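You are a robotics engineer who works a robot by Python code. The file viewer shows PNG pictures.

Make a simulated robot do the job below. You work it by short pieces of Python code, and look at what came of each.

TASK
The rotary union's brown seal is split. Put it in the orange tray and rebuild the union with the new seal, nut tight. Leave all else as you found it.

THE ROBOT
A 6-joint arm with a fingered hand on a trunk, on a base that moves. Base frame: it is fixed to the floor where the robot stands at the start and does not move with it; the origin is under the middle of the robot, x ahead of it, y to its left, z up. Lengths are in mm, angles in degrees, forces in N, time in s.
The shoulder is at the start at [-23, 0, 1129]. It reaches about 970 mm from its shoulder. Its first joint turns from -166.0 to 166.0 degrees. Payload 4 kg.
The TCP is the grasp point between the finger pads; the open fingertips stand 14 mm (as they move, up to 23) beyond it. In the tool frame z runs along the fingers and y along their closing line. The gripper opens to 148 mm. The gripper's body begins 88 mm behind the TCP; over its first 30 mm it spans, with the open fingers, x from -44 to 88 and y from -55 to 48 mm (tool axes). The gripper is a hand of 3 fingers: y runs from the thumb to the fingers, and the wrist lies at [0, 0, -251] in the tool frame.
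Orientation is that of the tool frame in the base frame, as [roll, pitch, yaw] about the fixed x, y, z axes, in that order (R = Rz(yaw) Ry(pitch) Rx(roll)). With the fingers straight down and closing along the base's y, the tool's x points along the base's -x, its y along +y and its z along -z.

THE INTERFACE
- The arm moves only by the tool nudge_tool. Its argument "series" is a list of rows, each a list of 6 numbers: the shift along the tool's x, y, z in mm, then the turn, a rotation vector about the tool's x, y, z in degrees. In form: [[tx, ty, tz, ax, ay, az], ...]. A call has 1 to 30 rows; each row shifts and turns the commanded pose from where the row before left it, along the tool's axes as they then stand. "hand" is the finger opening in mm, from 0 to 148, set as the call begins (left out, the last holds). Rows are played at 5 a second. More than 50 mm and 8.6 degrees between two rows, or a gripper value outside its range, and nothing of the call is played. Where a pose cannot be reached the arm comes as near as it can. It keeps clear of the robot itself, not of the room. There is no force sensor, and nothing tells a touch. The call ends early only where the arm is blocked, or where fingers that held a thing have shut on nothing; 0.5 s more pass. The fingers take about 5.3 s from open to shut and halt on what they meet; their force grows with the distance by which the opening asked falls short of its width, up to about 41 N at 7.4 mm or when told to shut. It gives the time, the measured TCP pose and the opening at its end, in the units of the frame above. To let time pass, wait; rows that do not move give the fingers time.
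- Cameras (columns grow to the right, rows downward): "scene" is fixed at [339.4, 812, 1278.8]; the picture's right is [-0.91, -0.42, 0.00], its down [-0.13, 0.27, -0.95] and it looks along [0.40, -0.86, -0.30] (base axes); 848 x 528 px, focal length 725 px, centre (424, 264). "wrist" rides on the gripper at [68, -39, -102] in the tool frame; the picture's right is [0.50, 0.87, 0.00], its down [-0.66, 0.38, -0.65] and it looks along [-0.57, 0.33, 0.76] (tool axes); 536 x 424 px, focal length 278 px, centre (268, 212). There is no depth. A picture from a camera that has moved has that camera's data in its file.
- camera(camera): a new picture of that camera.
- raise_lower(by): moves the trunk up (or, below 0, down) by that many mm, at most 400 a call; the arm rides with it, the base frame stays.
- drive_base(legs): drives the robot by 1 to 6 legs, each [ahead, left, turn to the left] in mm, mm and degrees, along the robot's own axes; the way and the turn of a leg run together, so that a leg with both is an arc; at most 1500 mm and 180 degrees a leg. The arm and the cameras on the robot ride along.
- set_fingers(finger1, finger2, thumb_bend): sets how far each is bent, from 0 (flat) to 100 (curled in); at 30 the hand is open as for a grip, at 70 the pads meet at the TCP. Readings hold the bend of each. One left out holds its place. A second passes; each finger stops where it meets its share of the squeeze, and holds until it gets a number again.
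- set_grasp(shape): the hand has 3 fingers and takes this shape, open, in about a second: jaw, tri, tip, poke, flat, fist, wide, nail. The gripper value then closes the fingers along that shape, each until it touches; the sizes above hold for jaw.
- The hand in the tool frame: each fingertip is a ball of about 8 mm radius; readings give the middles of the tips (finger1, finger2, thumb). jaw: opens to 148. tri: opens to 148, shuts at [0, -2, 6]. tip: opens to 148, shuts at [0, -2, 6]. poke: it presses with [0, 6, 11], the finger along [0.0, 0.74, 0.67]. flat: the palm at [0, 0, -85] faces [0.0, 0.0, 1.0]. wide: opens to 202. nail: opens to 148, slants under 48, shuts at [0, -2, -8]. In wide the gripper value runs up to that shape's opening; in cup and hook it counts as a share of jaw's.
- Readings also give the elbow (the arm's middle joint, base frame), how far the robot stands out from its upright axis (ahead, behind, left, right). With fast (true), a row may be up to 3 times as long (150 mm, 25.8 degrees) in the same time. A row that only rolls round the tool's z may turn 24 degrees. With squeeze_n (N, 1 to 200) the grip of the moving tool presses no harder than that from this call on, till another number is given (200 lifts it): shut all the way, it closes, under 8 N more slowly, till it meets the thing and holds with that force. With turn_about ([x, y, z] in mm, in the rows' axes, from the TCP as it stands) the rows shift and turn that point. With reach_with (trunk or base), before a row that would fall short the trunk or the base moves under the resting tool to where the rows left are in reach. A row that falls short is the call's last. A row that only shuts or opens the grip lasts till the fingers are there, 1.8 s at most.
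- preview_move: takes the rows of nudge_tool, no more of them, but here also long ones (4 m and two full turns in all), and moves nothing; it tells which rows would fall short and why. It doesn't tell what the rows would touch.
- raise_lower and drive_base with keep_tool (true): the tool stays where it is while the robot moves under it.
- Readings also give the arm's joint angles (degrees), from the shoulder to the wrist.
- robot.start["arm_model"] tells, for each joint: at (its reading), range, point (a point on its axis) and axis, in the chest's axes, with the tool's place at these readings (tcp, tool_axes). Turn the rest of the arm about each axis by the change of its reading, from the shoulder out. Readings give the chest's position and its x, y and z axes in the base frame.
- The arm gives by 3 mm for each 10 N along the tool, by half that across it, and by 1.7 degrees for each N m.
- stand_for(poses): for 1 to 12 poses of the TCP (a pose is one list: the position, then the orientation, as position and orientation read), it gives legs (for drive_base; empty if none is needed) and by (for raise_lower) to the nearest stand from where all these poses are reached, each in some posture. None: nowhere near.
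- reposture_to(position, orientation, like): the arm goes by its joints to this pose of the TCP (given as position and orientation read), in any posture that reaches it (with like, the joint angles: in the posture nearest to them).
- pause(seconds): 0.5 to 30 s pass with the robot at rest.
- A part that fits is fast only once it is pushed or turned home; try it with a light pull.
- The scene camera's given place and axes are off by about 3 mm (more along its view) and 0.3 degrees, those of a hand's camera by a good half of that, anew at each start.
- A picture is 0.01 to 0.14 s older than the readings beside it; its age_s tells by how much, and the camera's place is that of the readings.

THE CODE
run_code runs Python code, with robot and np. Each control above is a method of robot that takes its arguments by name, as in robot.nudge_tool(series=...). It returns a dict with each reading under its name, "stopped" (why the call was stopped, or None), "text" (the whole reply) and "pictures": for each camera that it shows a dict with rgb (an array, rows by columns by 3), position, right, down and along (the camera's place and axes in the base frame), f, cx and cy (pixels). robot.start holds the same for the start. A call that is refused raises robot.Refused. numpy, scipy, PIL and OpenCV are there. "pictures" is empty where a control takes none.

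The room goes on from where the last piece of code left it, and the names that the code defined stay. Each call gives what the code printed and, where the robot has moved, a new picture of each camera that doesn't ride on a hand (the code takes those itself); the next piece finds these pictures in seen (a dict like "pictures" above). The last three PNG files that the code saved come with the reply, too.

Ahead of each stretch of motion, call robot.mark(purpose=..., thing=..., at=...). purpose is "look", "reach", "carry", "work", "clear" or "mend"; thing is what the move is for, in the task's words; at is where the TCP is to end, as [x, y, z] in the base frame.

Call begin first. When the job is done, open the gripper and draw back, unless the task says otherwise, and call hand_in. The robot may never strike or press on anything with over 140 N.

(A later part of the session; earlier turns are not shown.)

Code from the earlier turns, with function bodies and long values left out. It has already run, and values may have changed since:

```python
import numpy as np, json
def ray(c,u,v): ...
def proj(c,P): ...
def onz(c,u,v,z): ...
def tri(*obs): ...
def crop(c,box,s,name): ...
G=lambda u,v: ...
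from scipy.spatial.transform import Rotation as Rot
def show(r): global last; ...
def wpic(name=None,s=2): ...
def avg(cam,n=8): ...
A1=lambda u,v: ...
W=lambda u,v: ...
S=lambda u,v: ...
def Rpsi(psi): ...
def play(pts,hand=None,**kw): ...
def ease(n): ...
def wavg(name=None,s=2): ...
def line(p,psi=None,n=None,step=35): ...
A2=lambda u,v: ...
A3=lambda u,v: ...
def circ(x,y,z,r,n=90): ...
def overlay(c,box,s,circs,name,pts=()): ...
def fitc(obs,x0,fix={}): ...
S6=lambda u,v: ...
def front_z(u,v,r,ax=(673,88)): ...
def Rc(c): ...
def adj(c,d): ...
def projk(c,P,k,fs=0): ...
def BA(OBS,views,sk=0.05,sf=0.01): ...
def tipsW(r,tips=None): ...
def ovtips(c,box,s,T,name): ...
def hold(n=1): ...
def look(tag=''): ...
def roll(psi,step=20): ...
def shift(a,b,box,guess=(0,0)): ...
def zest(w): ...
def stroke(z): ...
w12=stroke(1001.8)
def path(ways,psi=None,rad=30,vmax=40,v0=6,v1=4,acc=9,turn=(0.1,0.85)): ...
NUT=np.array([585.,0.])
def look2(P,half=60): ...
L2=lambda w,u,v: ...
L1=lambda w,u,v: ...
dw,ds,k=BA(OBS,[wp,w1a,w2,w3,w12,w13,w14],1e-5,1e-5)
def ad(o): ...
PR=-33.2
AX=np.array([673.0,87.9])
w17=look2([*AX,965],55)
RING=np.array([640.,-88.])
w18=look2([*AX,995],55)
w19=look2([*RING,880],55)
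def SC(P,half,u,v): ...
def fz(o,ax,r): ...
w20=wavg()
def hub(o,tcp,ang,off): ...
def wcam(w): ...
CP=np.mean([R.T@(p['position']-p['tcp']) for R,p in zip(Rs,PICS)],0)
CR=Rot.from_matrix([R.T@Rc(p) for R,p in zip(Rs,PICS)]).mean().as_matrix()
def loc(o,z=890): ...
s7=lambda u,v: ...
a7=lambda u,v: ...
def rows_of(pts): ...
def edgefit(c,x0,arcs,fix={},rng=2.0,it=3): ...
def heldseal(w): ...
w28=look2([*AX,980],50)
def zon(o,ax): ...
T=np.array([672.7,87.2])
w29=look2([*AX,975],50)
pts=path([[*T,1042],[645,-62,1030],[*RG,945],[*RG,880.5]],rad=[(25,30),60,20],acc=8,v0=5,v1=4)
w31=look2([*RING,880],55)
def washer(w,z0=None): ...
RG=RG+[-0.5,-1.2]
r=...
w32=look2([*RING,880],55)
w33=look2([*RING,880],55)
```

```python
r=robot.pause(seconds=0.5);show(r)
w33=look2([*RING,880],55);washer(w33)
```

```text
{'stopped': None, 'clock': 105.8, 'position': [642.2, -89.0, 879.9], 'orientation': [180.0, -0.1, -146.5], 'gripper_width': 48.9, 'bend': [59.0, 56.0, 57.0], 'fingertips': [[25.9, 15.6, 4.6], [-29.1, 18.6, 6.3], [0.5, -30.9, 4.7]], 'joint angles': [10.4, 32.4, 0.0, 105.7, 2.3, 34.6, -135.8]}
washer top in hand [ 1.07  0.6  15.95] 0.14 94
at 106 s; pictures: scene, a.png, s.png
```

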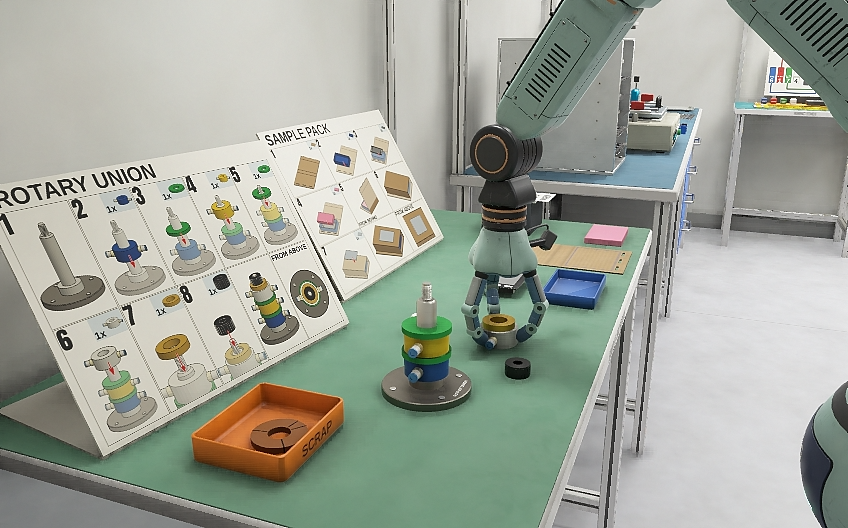

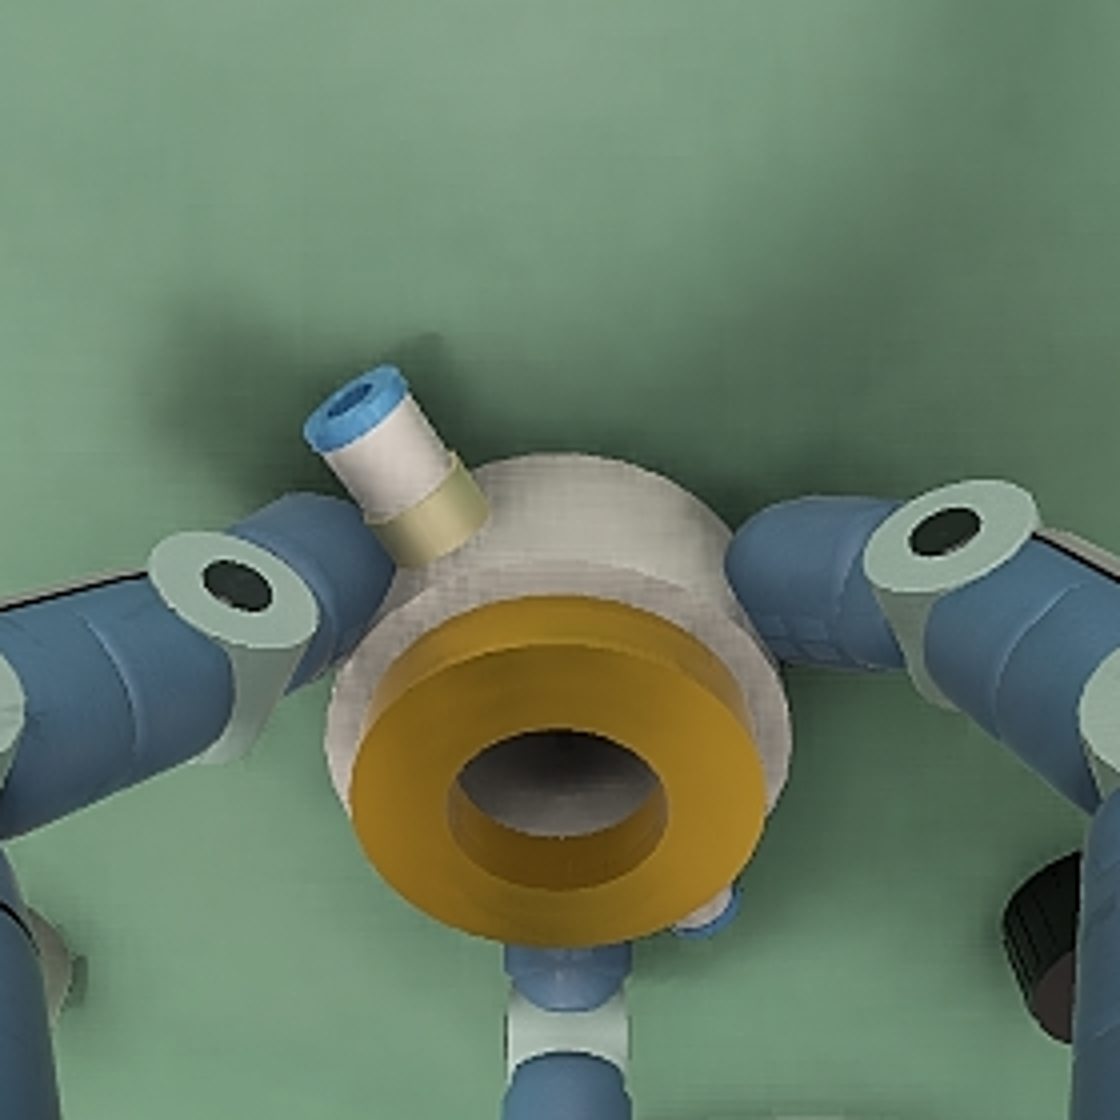

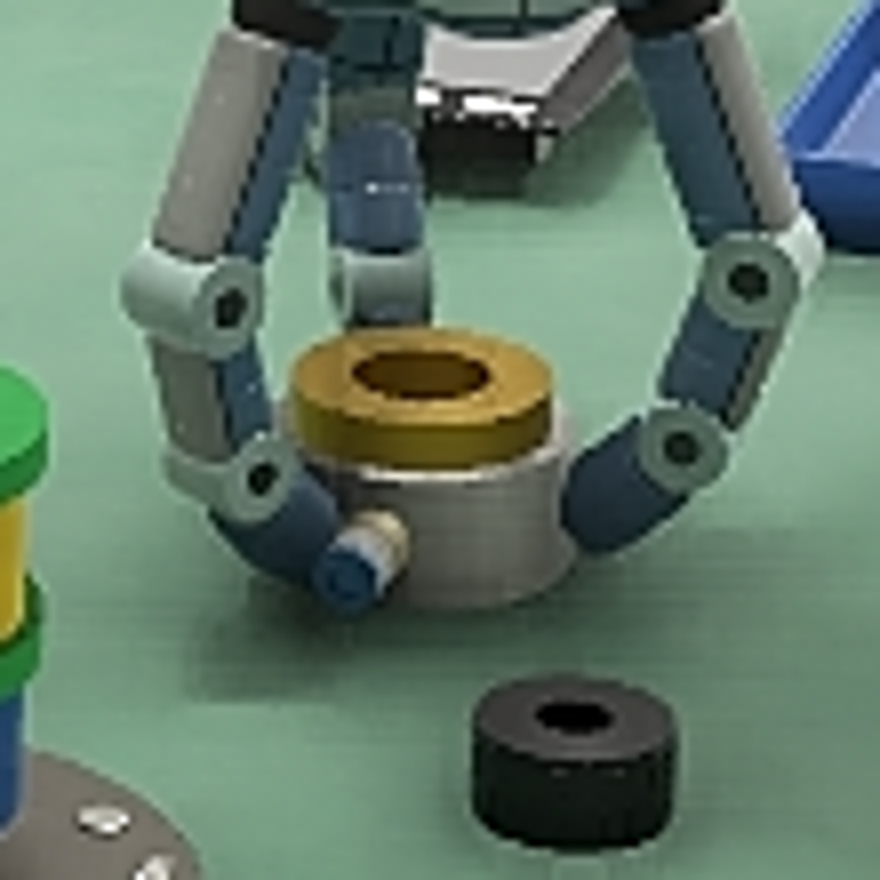

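```python
T=np.array([672.0,86.8])
robot.mark(purpose='carry',thing='white ring with its brass washer',at=[672,86.8,965])
pts=path([[*RG,935],[645,-62,1036],[*T,1048],[*T,1002]],rad=[25,60,(30,22)],acc=6,vmax=35,v0=3,v1=3)
r=play(pts)
w34=look2([*AX,985],55);o=washer(w34)
def sealpos(w,x0=(673.3,88,946.7,30),arcs=[(-25,75)]):
    f=edgefit(wcam(w),x0,arcs,{'z':946.7,'r':30},rng=1.5);print('seal top',f);return f
```

```text
{'stopped': None, 'clock': 109.4, 'position': [674.4, 87.1, 1002.1], 'orientation': [180.0, -0.2, -146.5], 'gripper_width': 49.0, 'bend': [59.0, 56.0, 57.0], 'fingertips': [[24.8, 15.3, 4.8], [-29.7, 17.4, 6.7], [0.5, -30.9, 4.7]], 'joint angles': [-9.8, 24.0, 0.0, 95.5, -1.6, 53.3, -112.9]}
 cmd [ 672.    86.8 1002. ] -33.2  meas-cmd [2.4 0.3 0.1] rot err [-0.11  0.17  0.3 ] chest [123.6, -0.7, 1132.3]
washer top in hand [ 1.2   0.76 15.86] 0.21 97
at 109 s; pictures: scene, a.png, s.png
```

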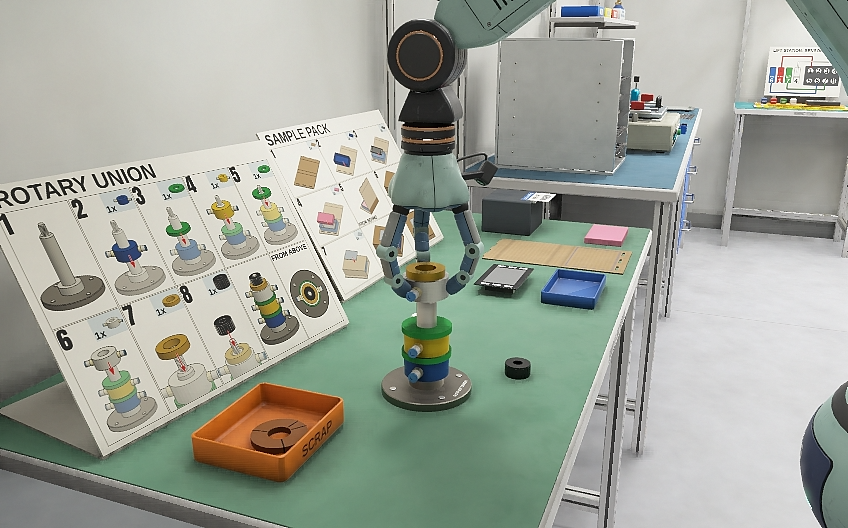

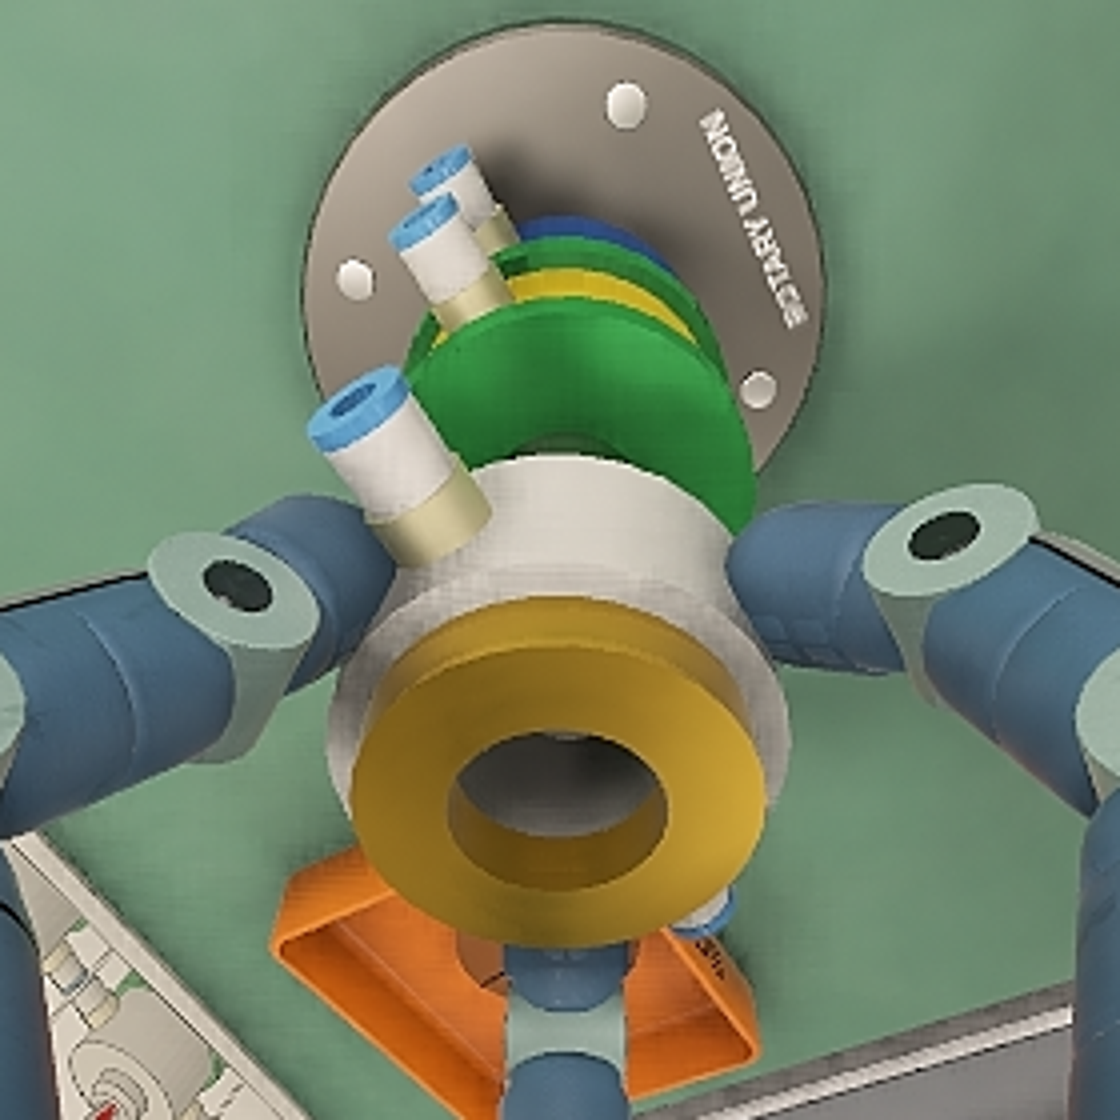

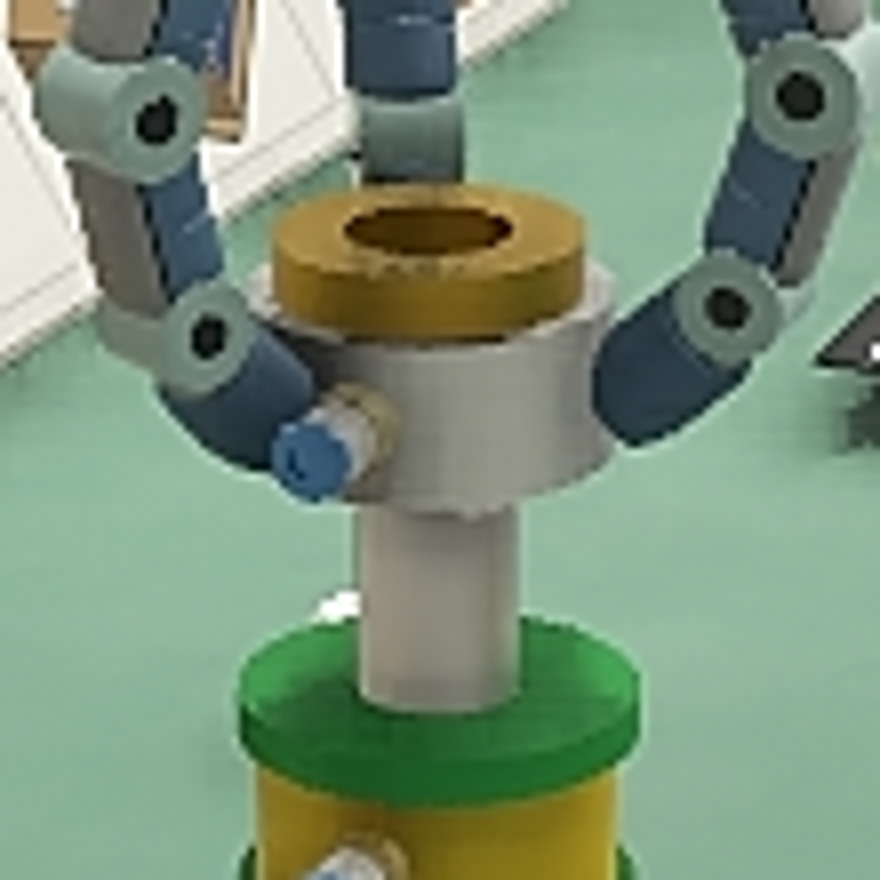

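```python
def mcam(w):
    R=Rot.from_euler('xyz',w['ori'],degrees=True).as_matrix();q=dict(w);q['position']=w['cmd'][0]+R@CP
    q['right'],q['down'],q['along']=(R@CR).T;return adj(q,dw),R
SCR={'w17':[(632,139),(322,334),(781,455)],'w18':[(618,70),(364,237),(744,343)],'w34':[(626,105),(355,280),(758,389)],'w28':[(632,111),(350,292),(768,405)],'w29':[(631,123),(337,310),(773,426)]}
for n,w in [('w17',w17),('w18',w18),('w34',w34),('w28',w28),('w29',w29)]:
    c,R=mcam(w);P=[onz(*L2(c,*p),872) for p in SCR[n]];ctr=(P[1]+P[2])/2
    o=washer(w) if n in('w17','w18','w34') else np.array([.23,1.83,-2])
    wp_=w['cmd'][0]+R@Rpsi(PR).T@o
    print(n,'axis',ctr,np.mean(P,0),np.linalg.norm(P[1]-P[2]),'part-axis',(wp_-ctr)[:2],(wp_-np.mean(P,0))[:2])
print('stud far edge',onz(*L2(wcam(w34),563,739),998.5)[:2]-4.8*np.array([np.cos(1.103),np.sin(1.103)]),'washer',w34['cmd'][0]+[1.2,.76,0])
```

```text
washer top in hand [-0.11 -0.57 14.01] 0.21 88
w17 axis [673.53  88.17 872.  ] [663.83  77.29 872.  ] 87.62629138746857 part-axis [-0.68 -0.86] [ 9.01 10.01]
washer top in hand [ 0.33 -0.14 13.63] 0.14 95
w18 axis [673.53  87.81 872.  ] [663.79  76.88 872.  ] 87.8424468229298 part-axis [-0.26 -0.05] [ 9.49 10.87]
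washer top in hand [ 1.2   0.76 15.86] 0.21 97
w34 axis [671.76  88.13 872.  ] [662.06  77.33 872.  ] 87.06268626982599 part-axis [ 1.48 -0.54] [11.18 10.27]
w28 axis [672.39  88.68 872.  ] [662.66  77.75 872.  ] 87.65650952264704 part-axis [ 0.82 -0.14] [10.55 10.79]
w29 axis [672.49  88.21 872.  ] [662.81  77.35 872.  ] 87.49212821035073 part-axis [0.43 0.83] [10.1  11.69]
stud far edge [672.77  88.07] washer [ 673.2    87.56 1002.  ]
at 109 s; pictures: none, as the robot has not moved
```

```python
T=np.array([670.8,86.8])
r=play([np.r_[T,z,PR] for z in (1000.5,998.5,996,993.5,991,988)])
w35=look2([*AX,985],55);o=washer(w35)
```

```text
{'stopped': None, 'clock': 111.1, 'position': [670.3, 86.5, 987.9], 'orientation': [180.0, -0.1, -146.5], 'gripper_width': 49.0, 'bend': [59.0, 56.0, 57.0], 'fingertips': [[24.8, 15.3, 4.8], [-29.9, 16.2, 5.9], [0.5, -30.9, 4.7]], 'joint angles': [-9.9, 24.8, 0.0, 96.8, -1.7, 51.1, -112.8]}
 cmd [670.8  86.8 988. ] -33.2  meas-cmd [-0.5 -0.3 -0.1] rot err [-0.05  0.08  0.3 ] chest [123.7, -0.7, 1132.4]
washer top in hand [ 1.34  0.72 16.  ] 0.26 97
at 111 s; pictures: scene, a.png, s.png
```

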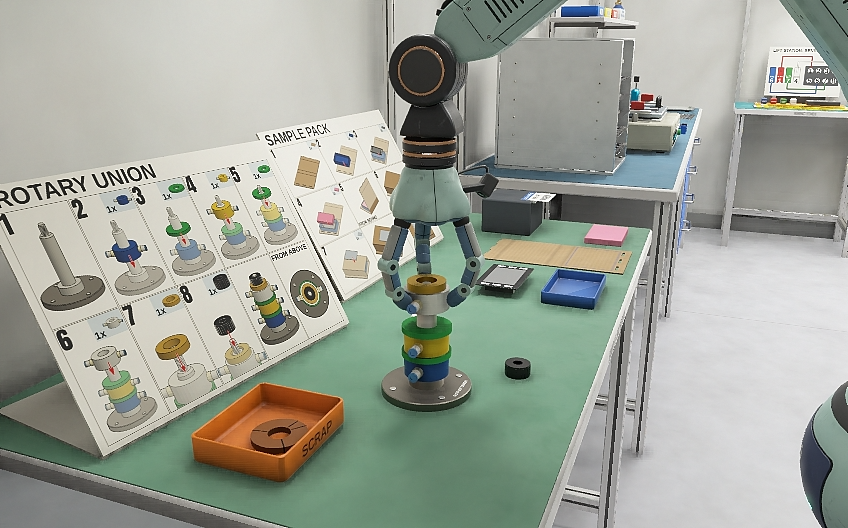

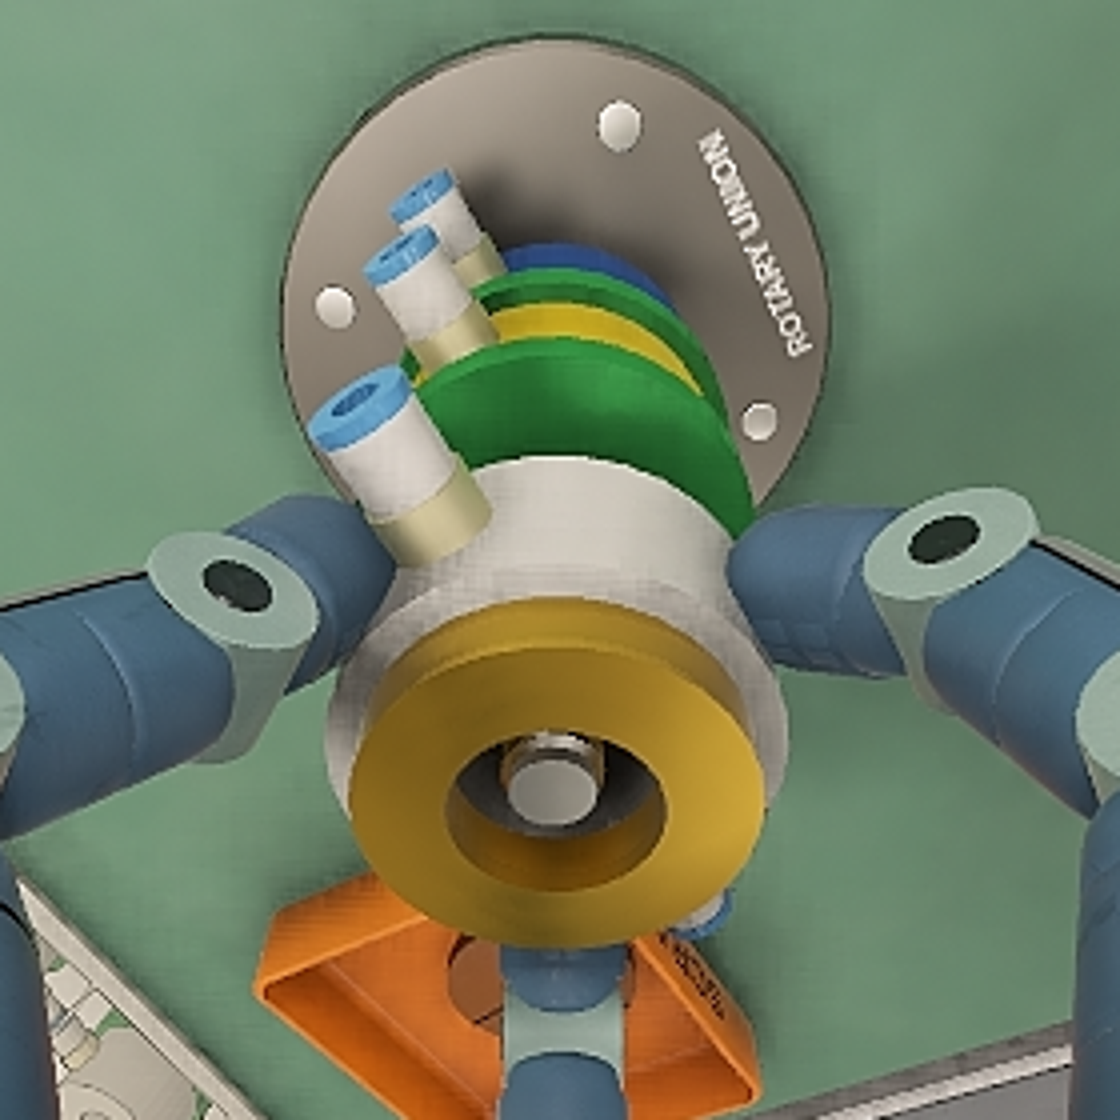

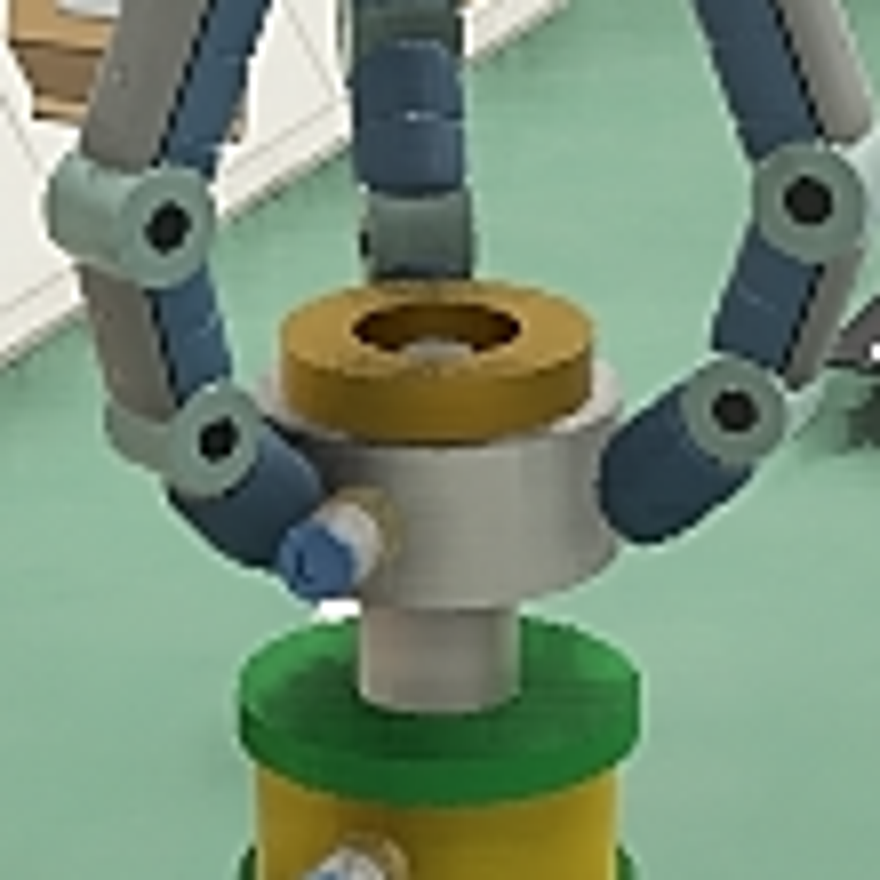

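```python
T=np.array([671.1,86.8])
r=play([np.r_[T,z,PR] for z in (984,978.5,974,970.5,967,964.2)])
w36=look2([*AX,965],55);o=washer(w36)
```

```text
{'stopped': None, 'clock': 112.5, 'position': [672.3, 86.6, 964.6], 'orientation': [180.0, -0.1, -146.5], 'gripper_width': 48.8, 'bend': [59.0, 56.0, 57.0], 'fingertips': [[24.8, 15.3, 4.8], [-29.5, 16.4, 6.3], [0.5, -30.9, 4.7]], 'joint angles': [-9.8, 26.9, 0.0, 97.5, -1.7, 48.3, -112.8]}
 cmd [671.1  86.8 964.2] -33.2  meas-cmd [ 1.2 -0.2  0.4] rot err [-0.05  0.08  0.3 ] chest [123.3, -0.7, 1132.4]
washer top in hand [ 0.88  0.52 16.45] 0.3 90
at 113 s; pictures: scene, a.png, s.png
```

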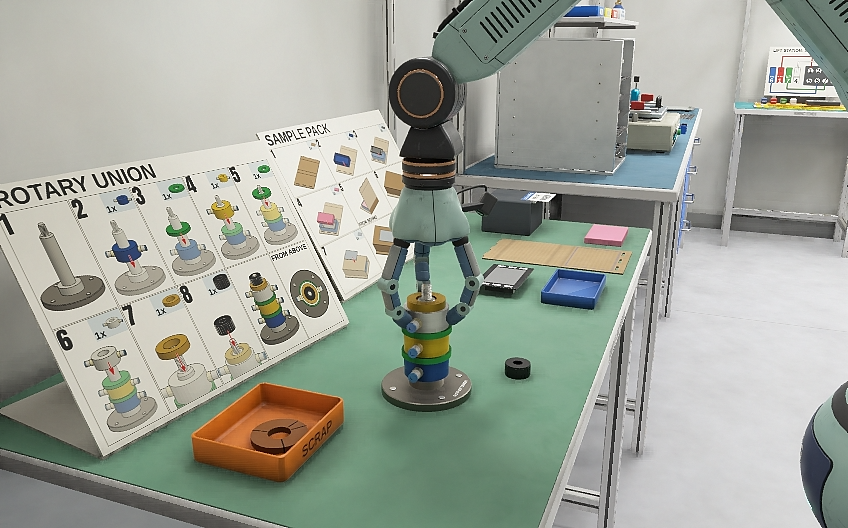

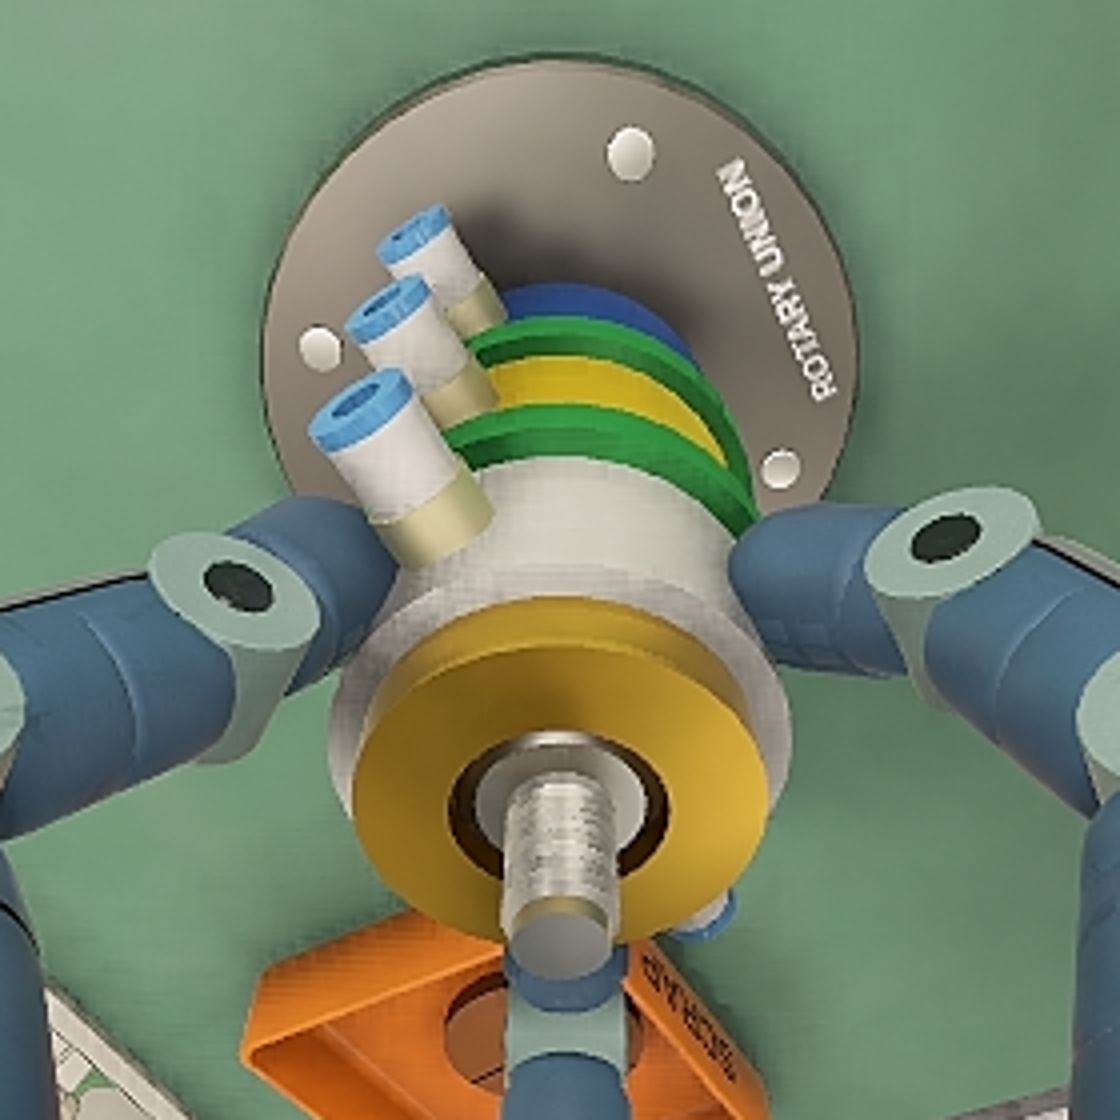

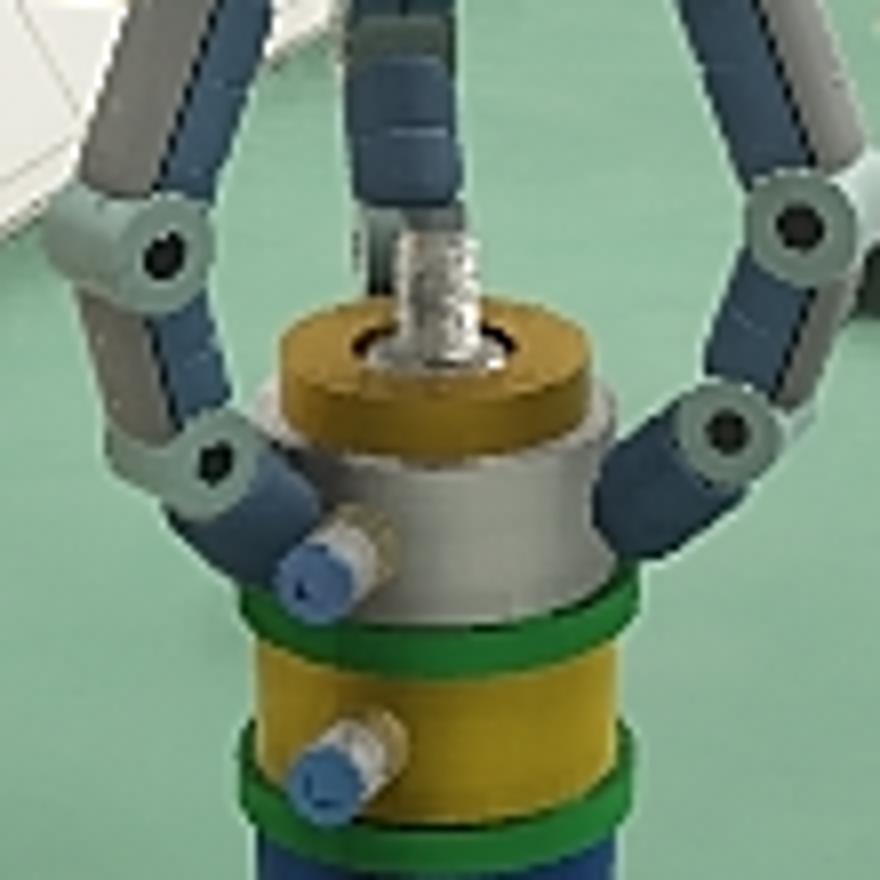

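```python
robot.mark(purpose='clear',thing='white ring with its brass washer',at=[671.1,86.8,964.2])
r=play(hold(1),hand=66)
NG=np.array([585.3,-0.2])
robot.mark(purpose='reach',thing='nut of the rotary union',at=[585.3,-0.2,877])
pts=path([[*T,1042],[594,9,1032],[*NG,935],[*NG,900]],psi=-62,rad=[(25,30),40,20],acc=8,v0=5,v1=6,turn=(0.2,0.95))
r=play(pts)
w37=look2([*NUT,885],45)
```

```text
{'stopped': None, 'clock': 113.6, 'position': [672.1, 85.9, 964.0], 'orientation': [180.0, -0.1, -146.5], 'gripper_width': 66.8, 'bend': [52.0, 52.0, 52.0], 'fingertips': [[34.5, 21.2, 6.4], [-36.0, 20.6, 6.3], [0.3, -41.7, 6.3]], 'joint angles': [-9.8, 27.0, 0.0, 97.5, -1.7, 48.2, -112.8]}
 cmd [671.1  86.8 964.2] -33.2  meas-cmd [ 1.  -0.9 -0.2] rot err [-0.05  0.08  0.3 ] chest [123.4, -0.7, 1132.3]
{'stopped': None, 'clock': 116.7, 'position': [585.6, -0.7, 900.7], 'orientation': [179.8, -0.1, -117.7], 'gripper_width': 66.3, 'bend': [52.0, 52.0, 52.0], 'fingertips': [[34.5, 21.2, 6.4], [-35.4, 19.7, 6.4], [0.3, -41.7, 6.3]], 'joint angles': [0.3, 23.7, 0.0, 118.4, 0.1, 30.9, -152.7]}
 cmd [585.3  -0.2 900. ] -62.0  meas-cmd [ 0.3 -0.5  0.7] rot err [0.01 0.22 0.3 ] chest [123.3, -0.7, 1132.4]
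at 117 s; pictures: scene, a.png, s.png
```

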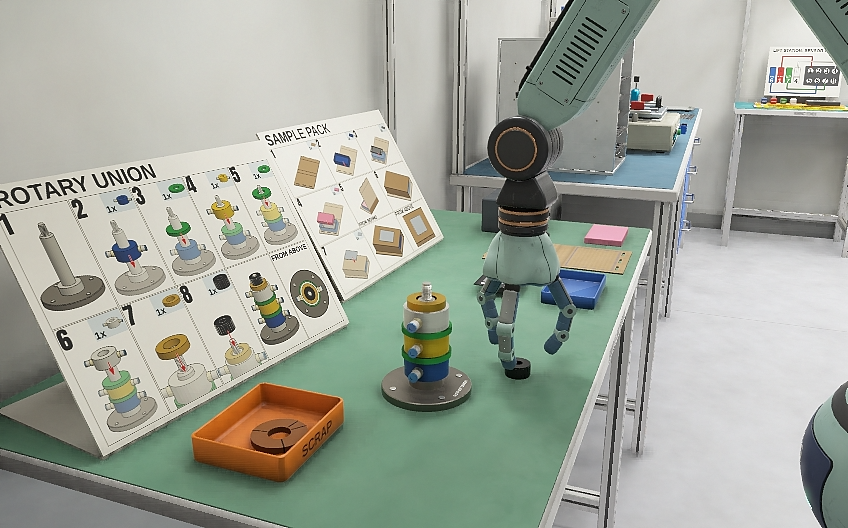

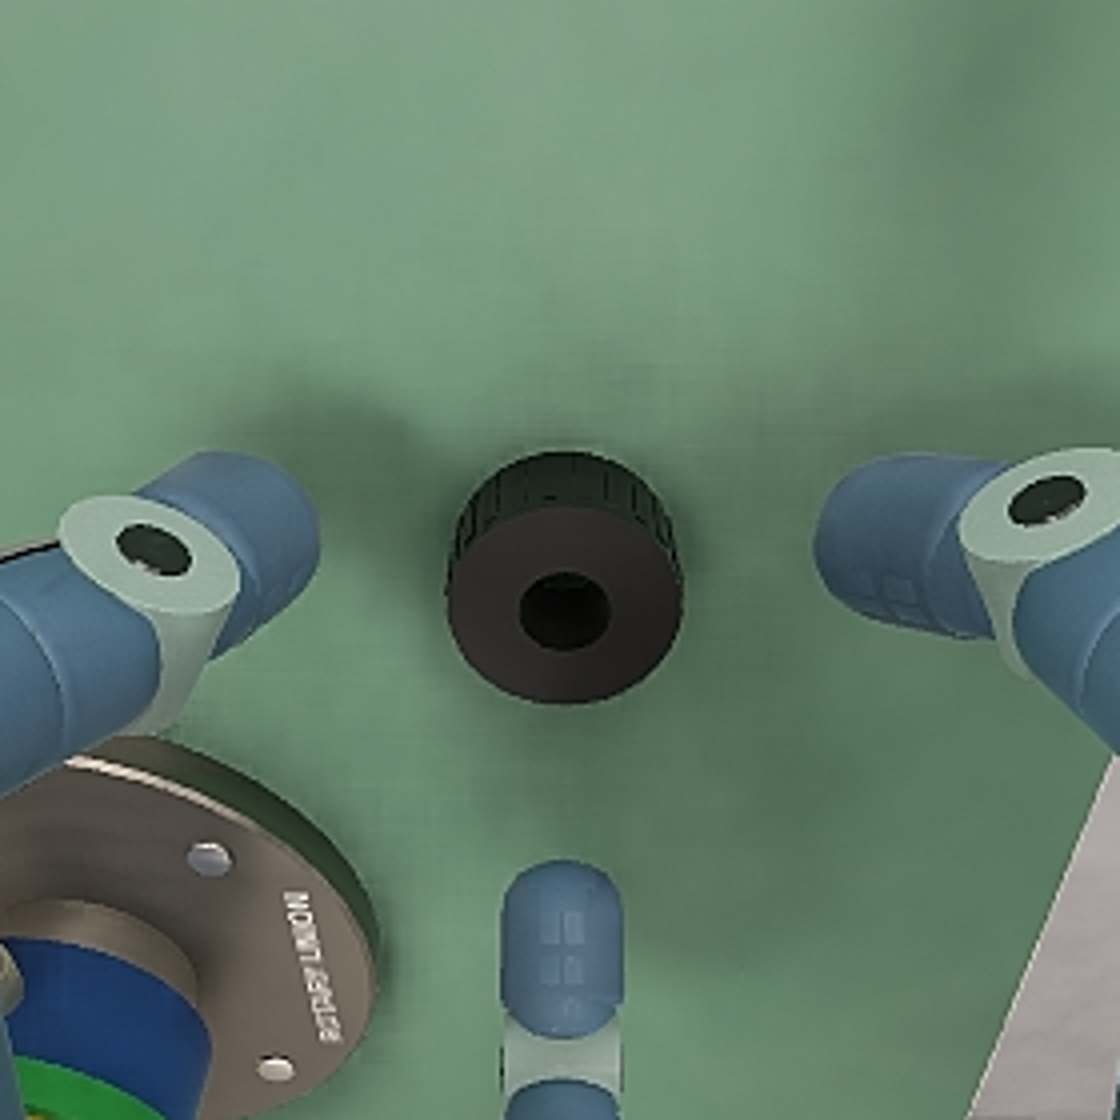

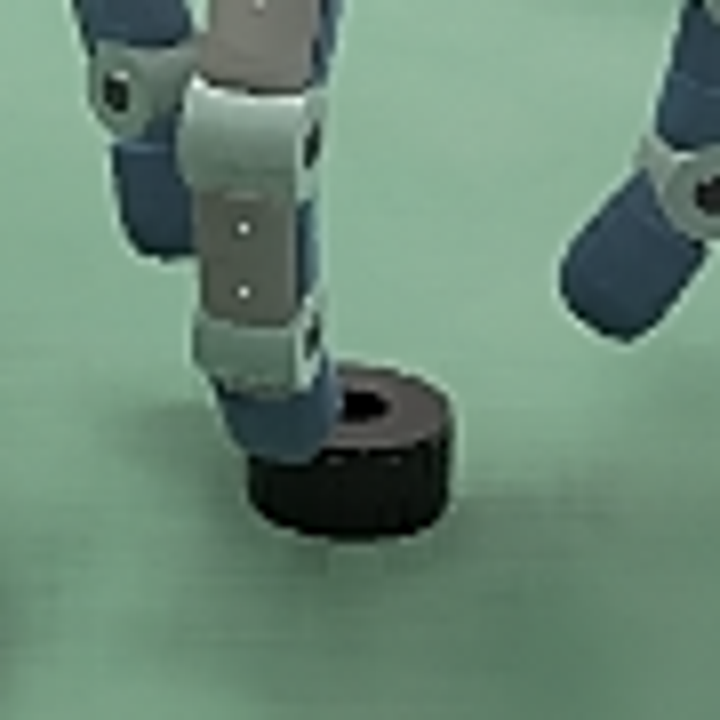

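```python
c=wcam(w37);f=fitc([L2(c,*p) for p in [(565,505),(447,603),(683,603),(565,704)]],[585,0,877,16],fix={'r':15.96})[0];print(f,onz(*L2(c,565,611),877.3))
P=onz(*L2(c,565,611),877.3)[:2]
assert np.linalg.norm(P-NG)<3
NG=P
r=play(line([*NG,877.0],n=4),hand=44)
r=play(hold(2),hand=0,squeeze_n=25)
w38=look2([*NUT,885],45)
```

```text
[585.02   0.51 875.89  15.96] [585.05  -0.45 877.3 ]
{'stopped': None, 'clock': 118.0, 'position': [585.6, -0.9, 876.9], 'orientation': [179.8, -0.1, -117.7], 'gripper_width': 43.1, 'bend': [59.0, 58.0, 58.0], 'fingertips': [[24.7, 14.0, 6.2], [-26.4, 15.2, 6.1], [-0.2, -29.9, 6.2]], 'joint angles': [0.2, 26.7, 0.0, 118.6, 0.1, 27.6, -152.6]}
 cmd [585.05  -0.45 877.  ] -62.0  meas-cmd [ 0.55 -0.45 -0.1 ] rot err [0.01 0.22 0.3 ] chest [123.5, -0.8, 1132.3]
{'stopped': None, 'clock': 119.7, 'position': [585.6, -0.8, 876.9], 'orientation': [179.8, -0.1, -117.7], 'gripper_width': 25.5, 'bend': [64.0, 63.0, 63.0], 'fingertips': [[17.2, 10.3, 4.8], [-17.9, 10.4, 6.2], [-0.5, -19.7, 4.7]], 'joint angles': [0.2, 26.7, 0.0, 118.6, 0.1, 27.5, -152.6]}
 cmd [585.05  -0.45 877.  ] -62.0  meas-cmd [ 0.55 -0.35 -0.1 ] rot err [0.01 0.22 0.3 ] chest [123.4, -0.7, 1132.4]
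at 120 s; pictures: scene, a.png, s.png
```

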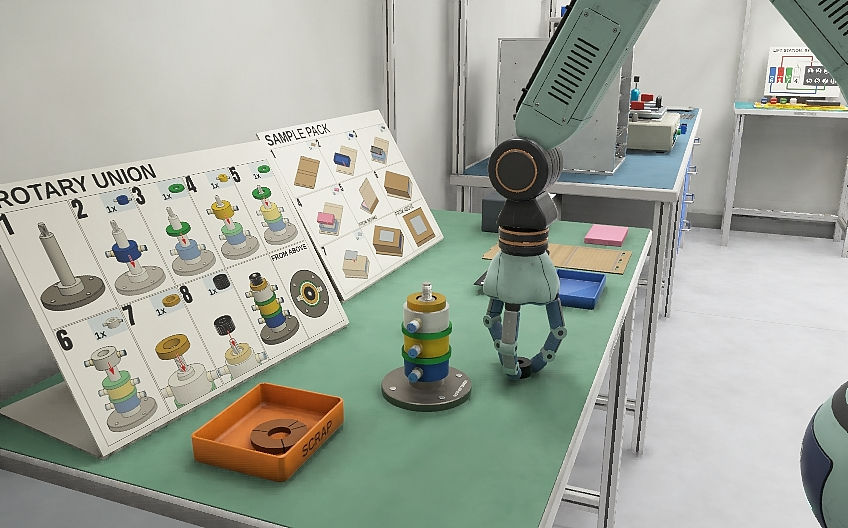

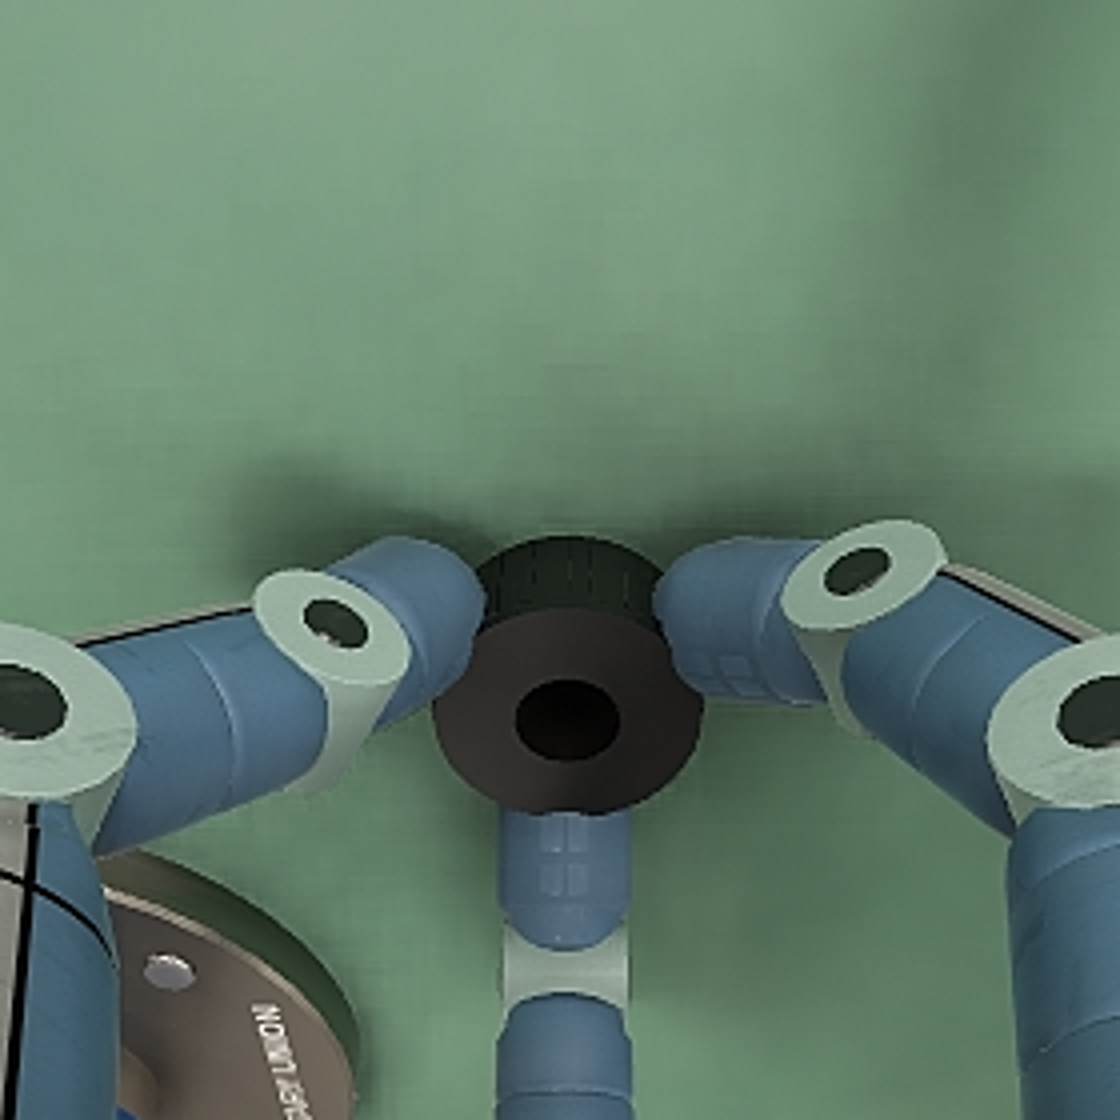

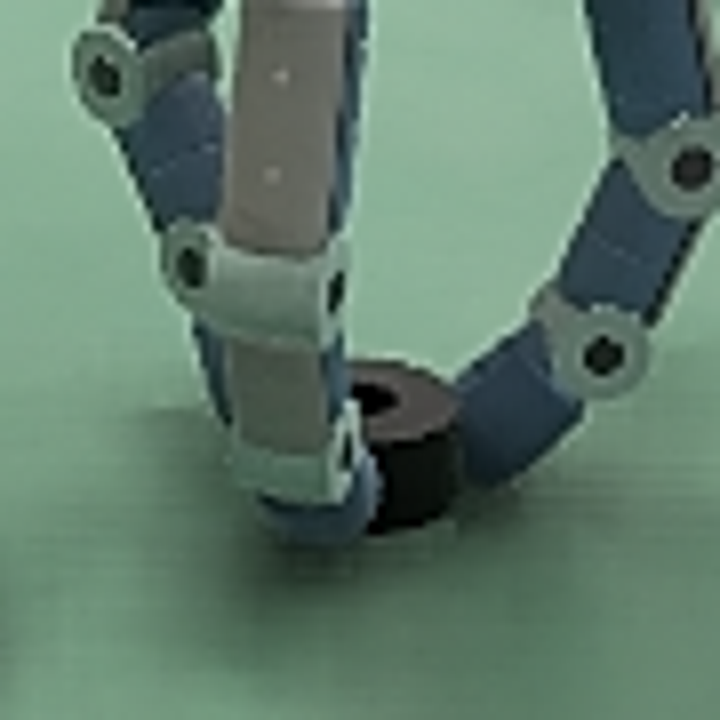

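```python
T=np.array([672.7,87.7])
robot.mark(purpose='carry',thing='nut of the rotary union',at=[672.7,87.7,1001])
pts=path([[*NG,930],[596,11,1034],[*T,1046],[*T,1018]],psi=-90,rad=[20,45,(30,18)],acc=7,v0=4,v1=3,turn=(0.2,0.95))
r=play(pts)
w39=look()
```

```text
{'stopped': None, 'clock': 122.9, 'position': [674.6, 89.2, 1018.1], 'orientation': [-179.8, -0.1, -89.6], 'gripper_width': 25.7, 'bend': [64.0, 63.0, 63.0], 'fingertips': [[17.2, 10.3, 4.8], [-17.9, 10.4, 6.2], [-0.5, -19.7, 4.7]], 'joint angles': [-10.1, 22.8, 0.0, 94.6, -1.8, 55.1, -169.2]}
 cmd [ 672.7   87.7 1018. ] -90.0  meas-cmd [1.9 1.5 0.1] rot err [-0.1 -0.2  0.4] chest [123.4, -0.7, 1132.4]
at 123 s; pictures: scene, a.png, s.png
```

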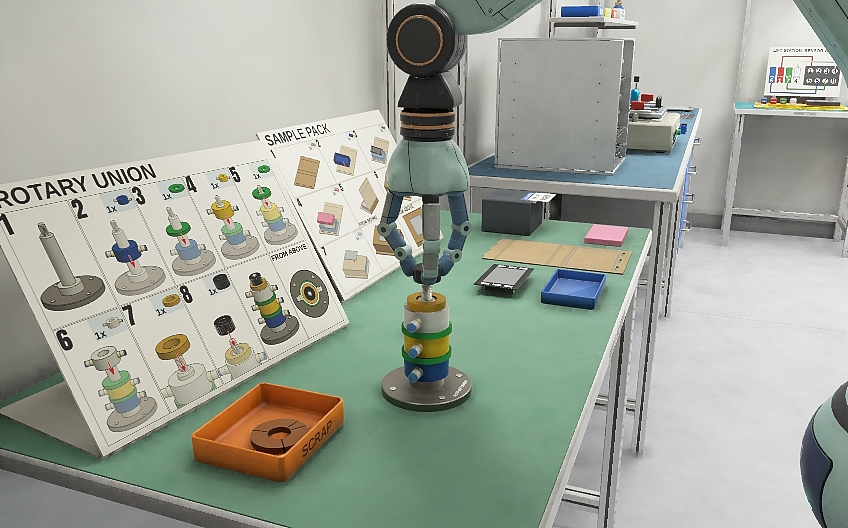

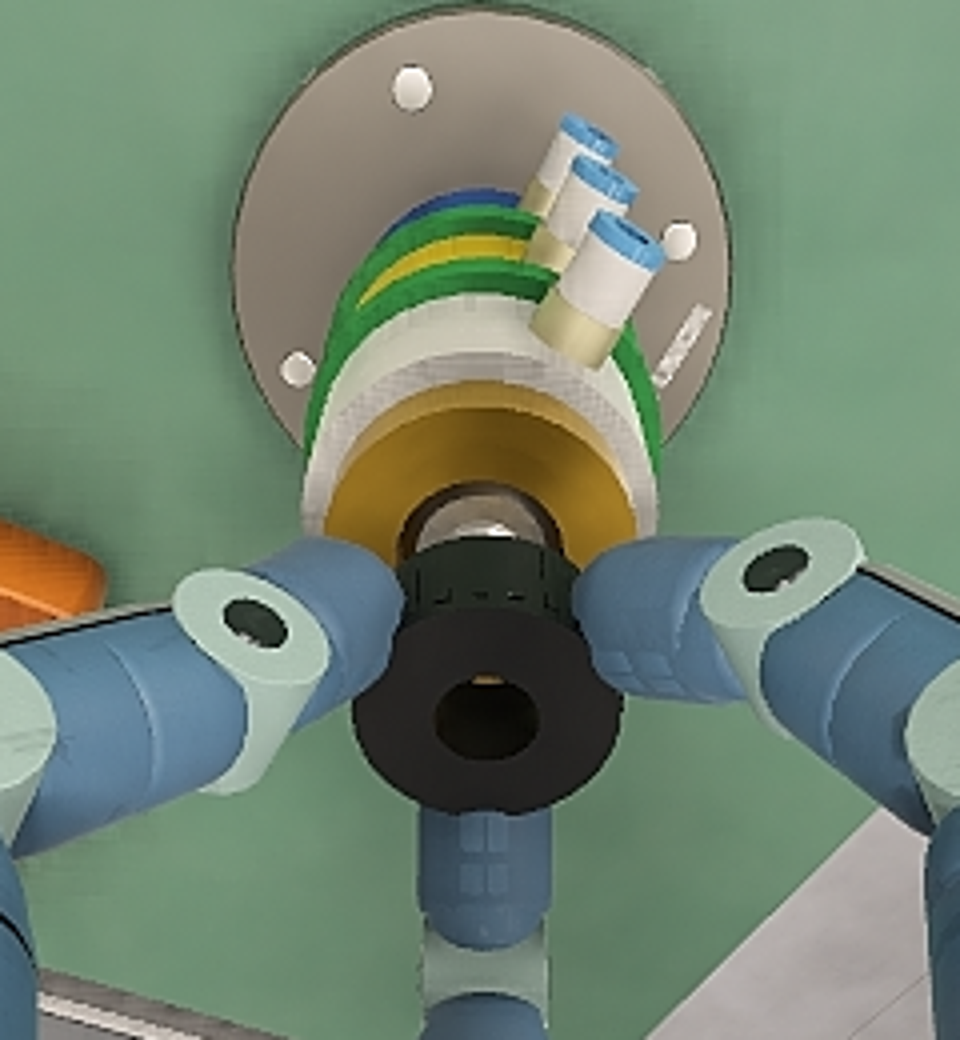

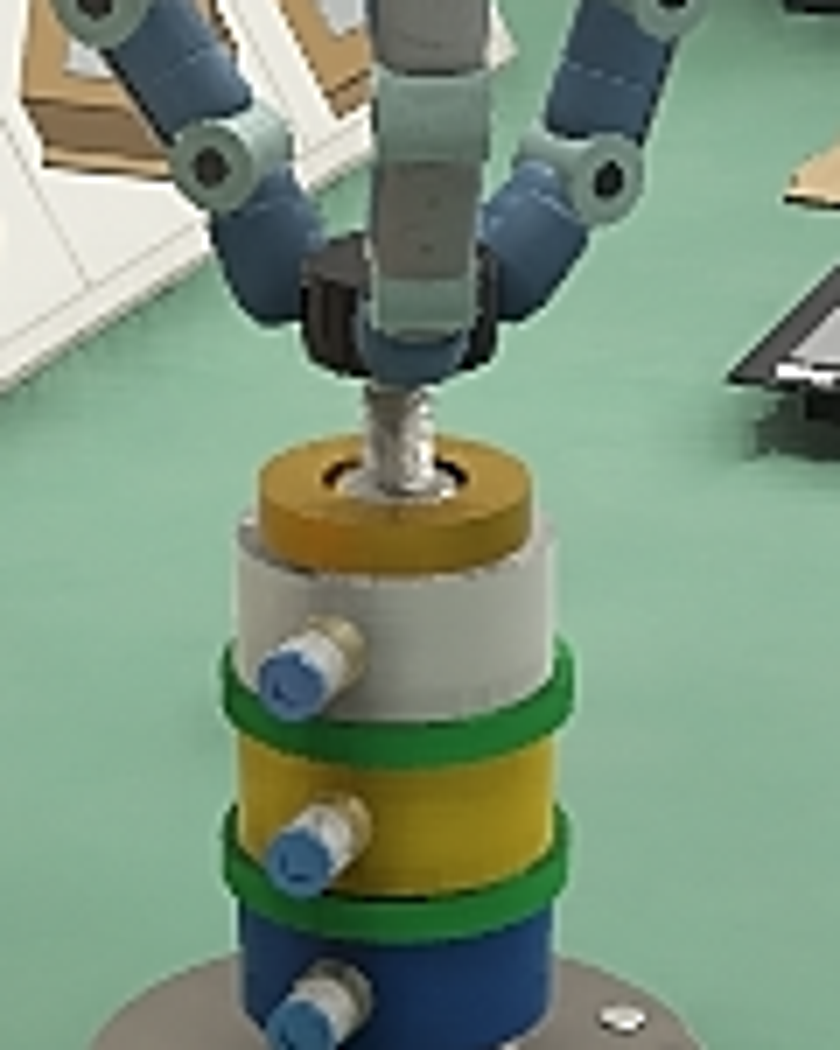

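```python
for n,w,scr,nut,wz in [('w12',w12,[(407,98),(684,257),(289,389)],(486,727,2.0),447),('w39',w39,[(412,88),(680,240),(297,369)],(487,720,1.0),408)]:
    c,R=mcam(w);P=[onz(*L1(c,*p),872) for p in scr];ctr=(P[1]+P[2])/2
    N=onz(*L1(c,*nut[:2]),w['cmd'][0][2]+nut[2])
    f=edgefit(c,[673.2,88,971.7,22.3],[(-45,45)],{'z':971.7,'r':22.3},rng=2.5)
    g=edgefit(c,[673.2,88,939.8,30],[(-8,40)],{'z':939.8,'r':30},rng=2.5)
    print(n,'nut',N,'screws',(N-ctr)[:2],np.linalg.norm(P[1]-P[2]),'washer',(N-f[0][:3])[:2],f[1:],'washer top edge',(N-onz(*L1(c,484,wz),980))[:2])
```

```text
w12 nut [ 672.86   87.55 1008.  ] screws [ 0.01 -0.61] 87.42985359842044 washer [-0.6  -0.03] (0.07, 30) washer top edge [-11.22  18.98]
w39 nut [ 672.58   87.26 1019.  ] screws [ 0.08 -0.74] 88.05691716733924 washer [-0.65 -0.4 ] (0.08, 30) washer top edge [-11.21  18.66]
at 123 s; pictures: none, as the robot has not moved
```

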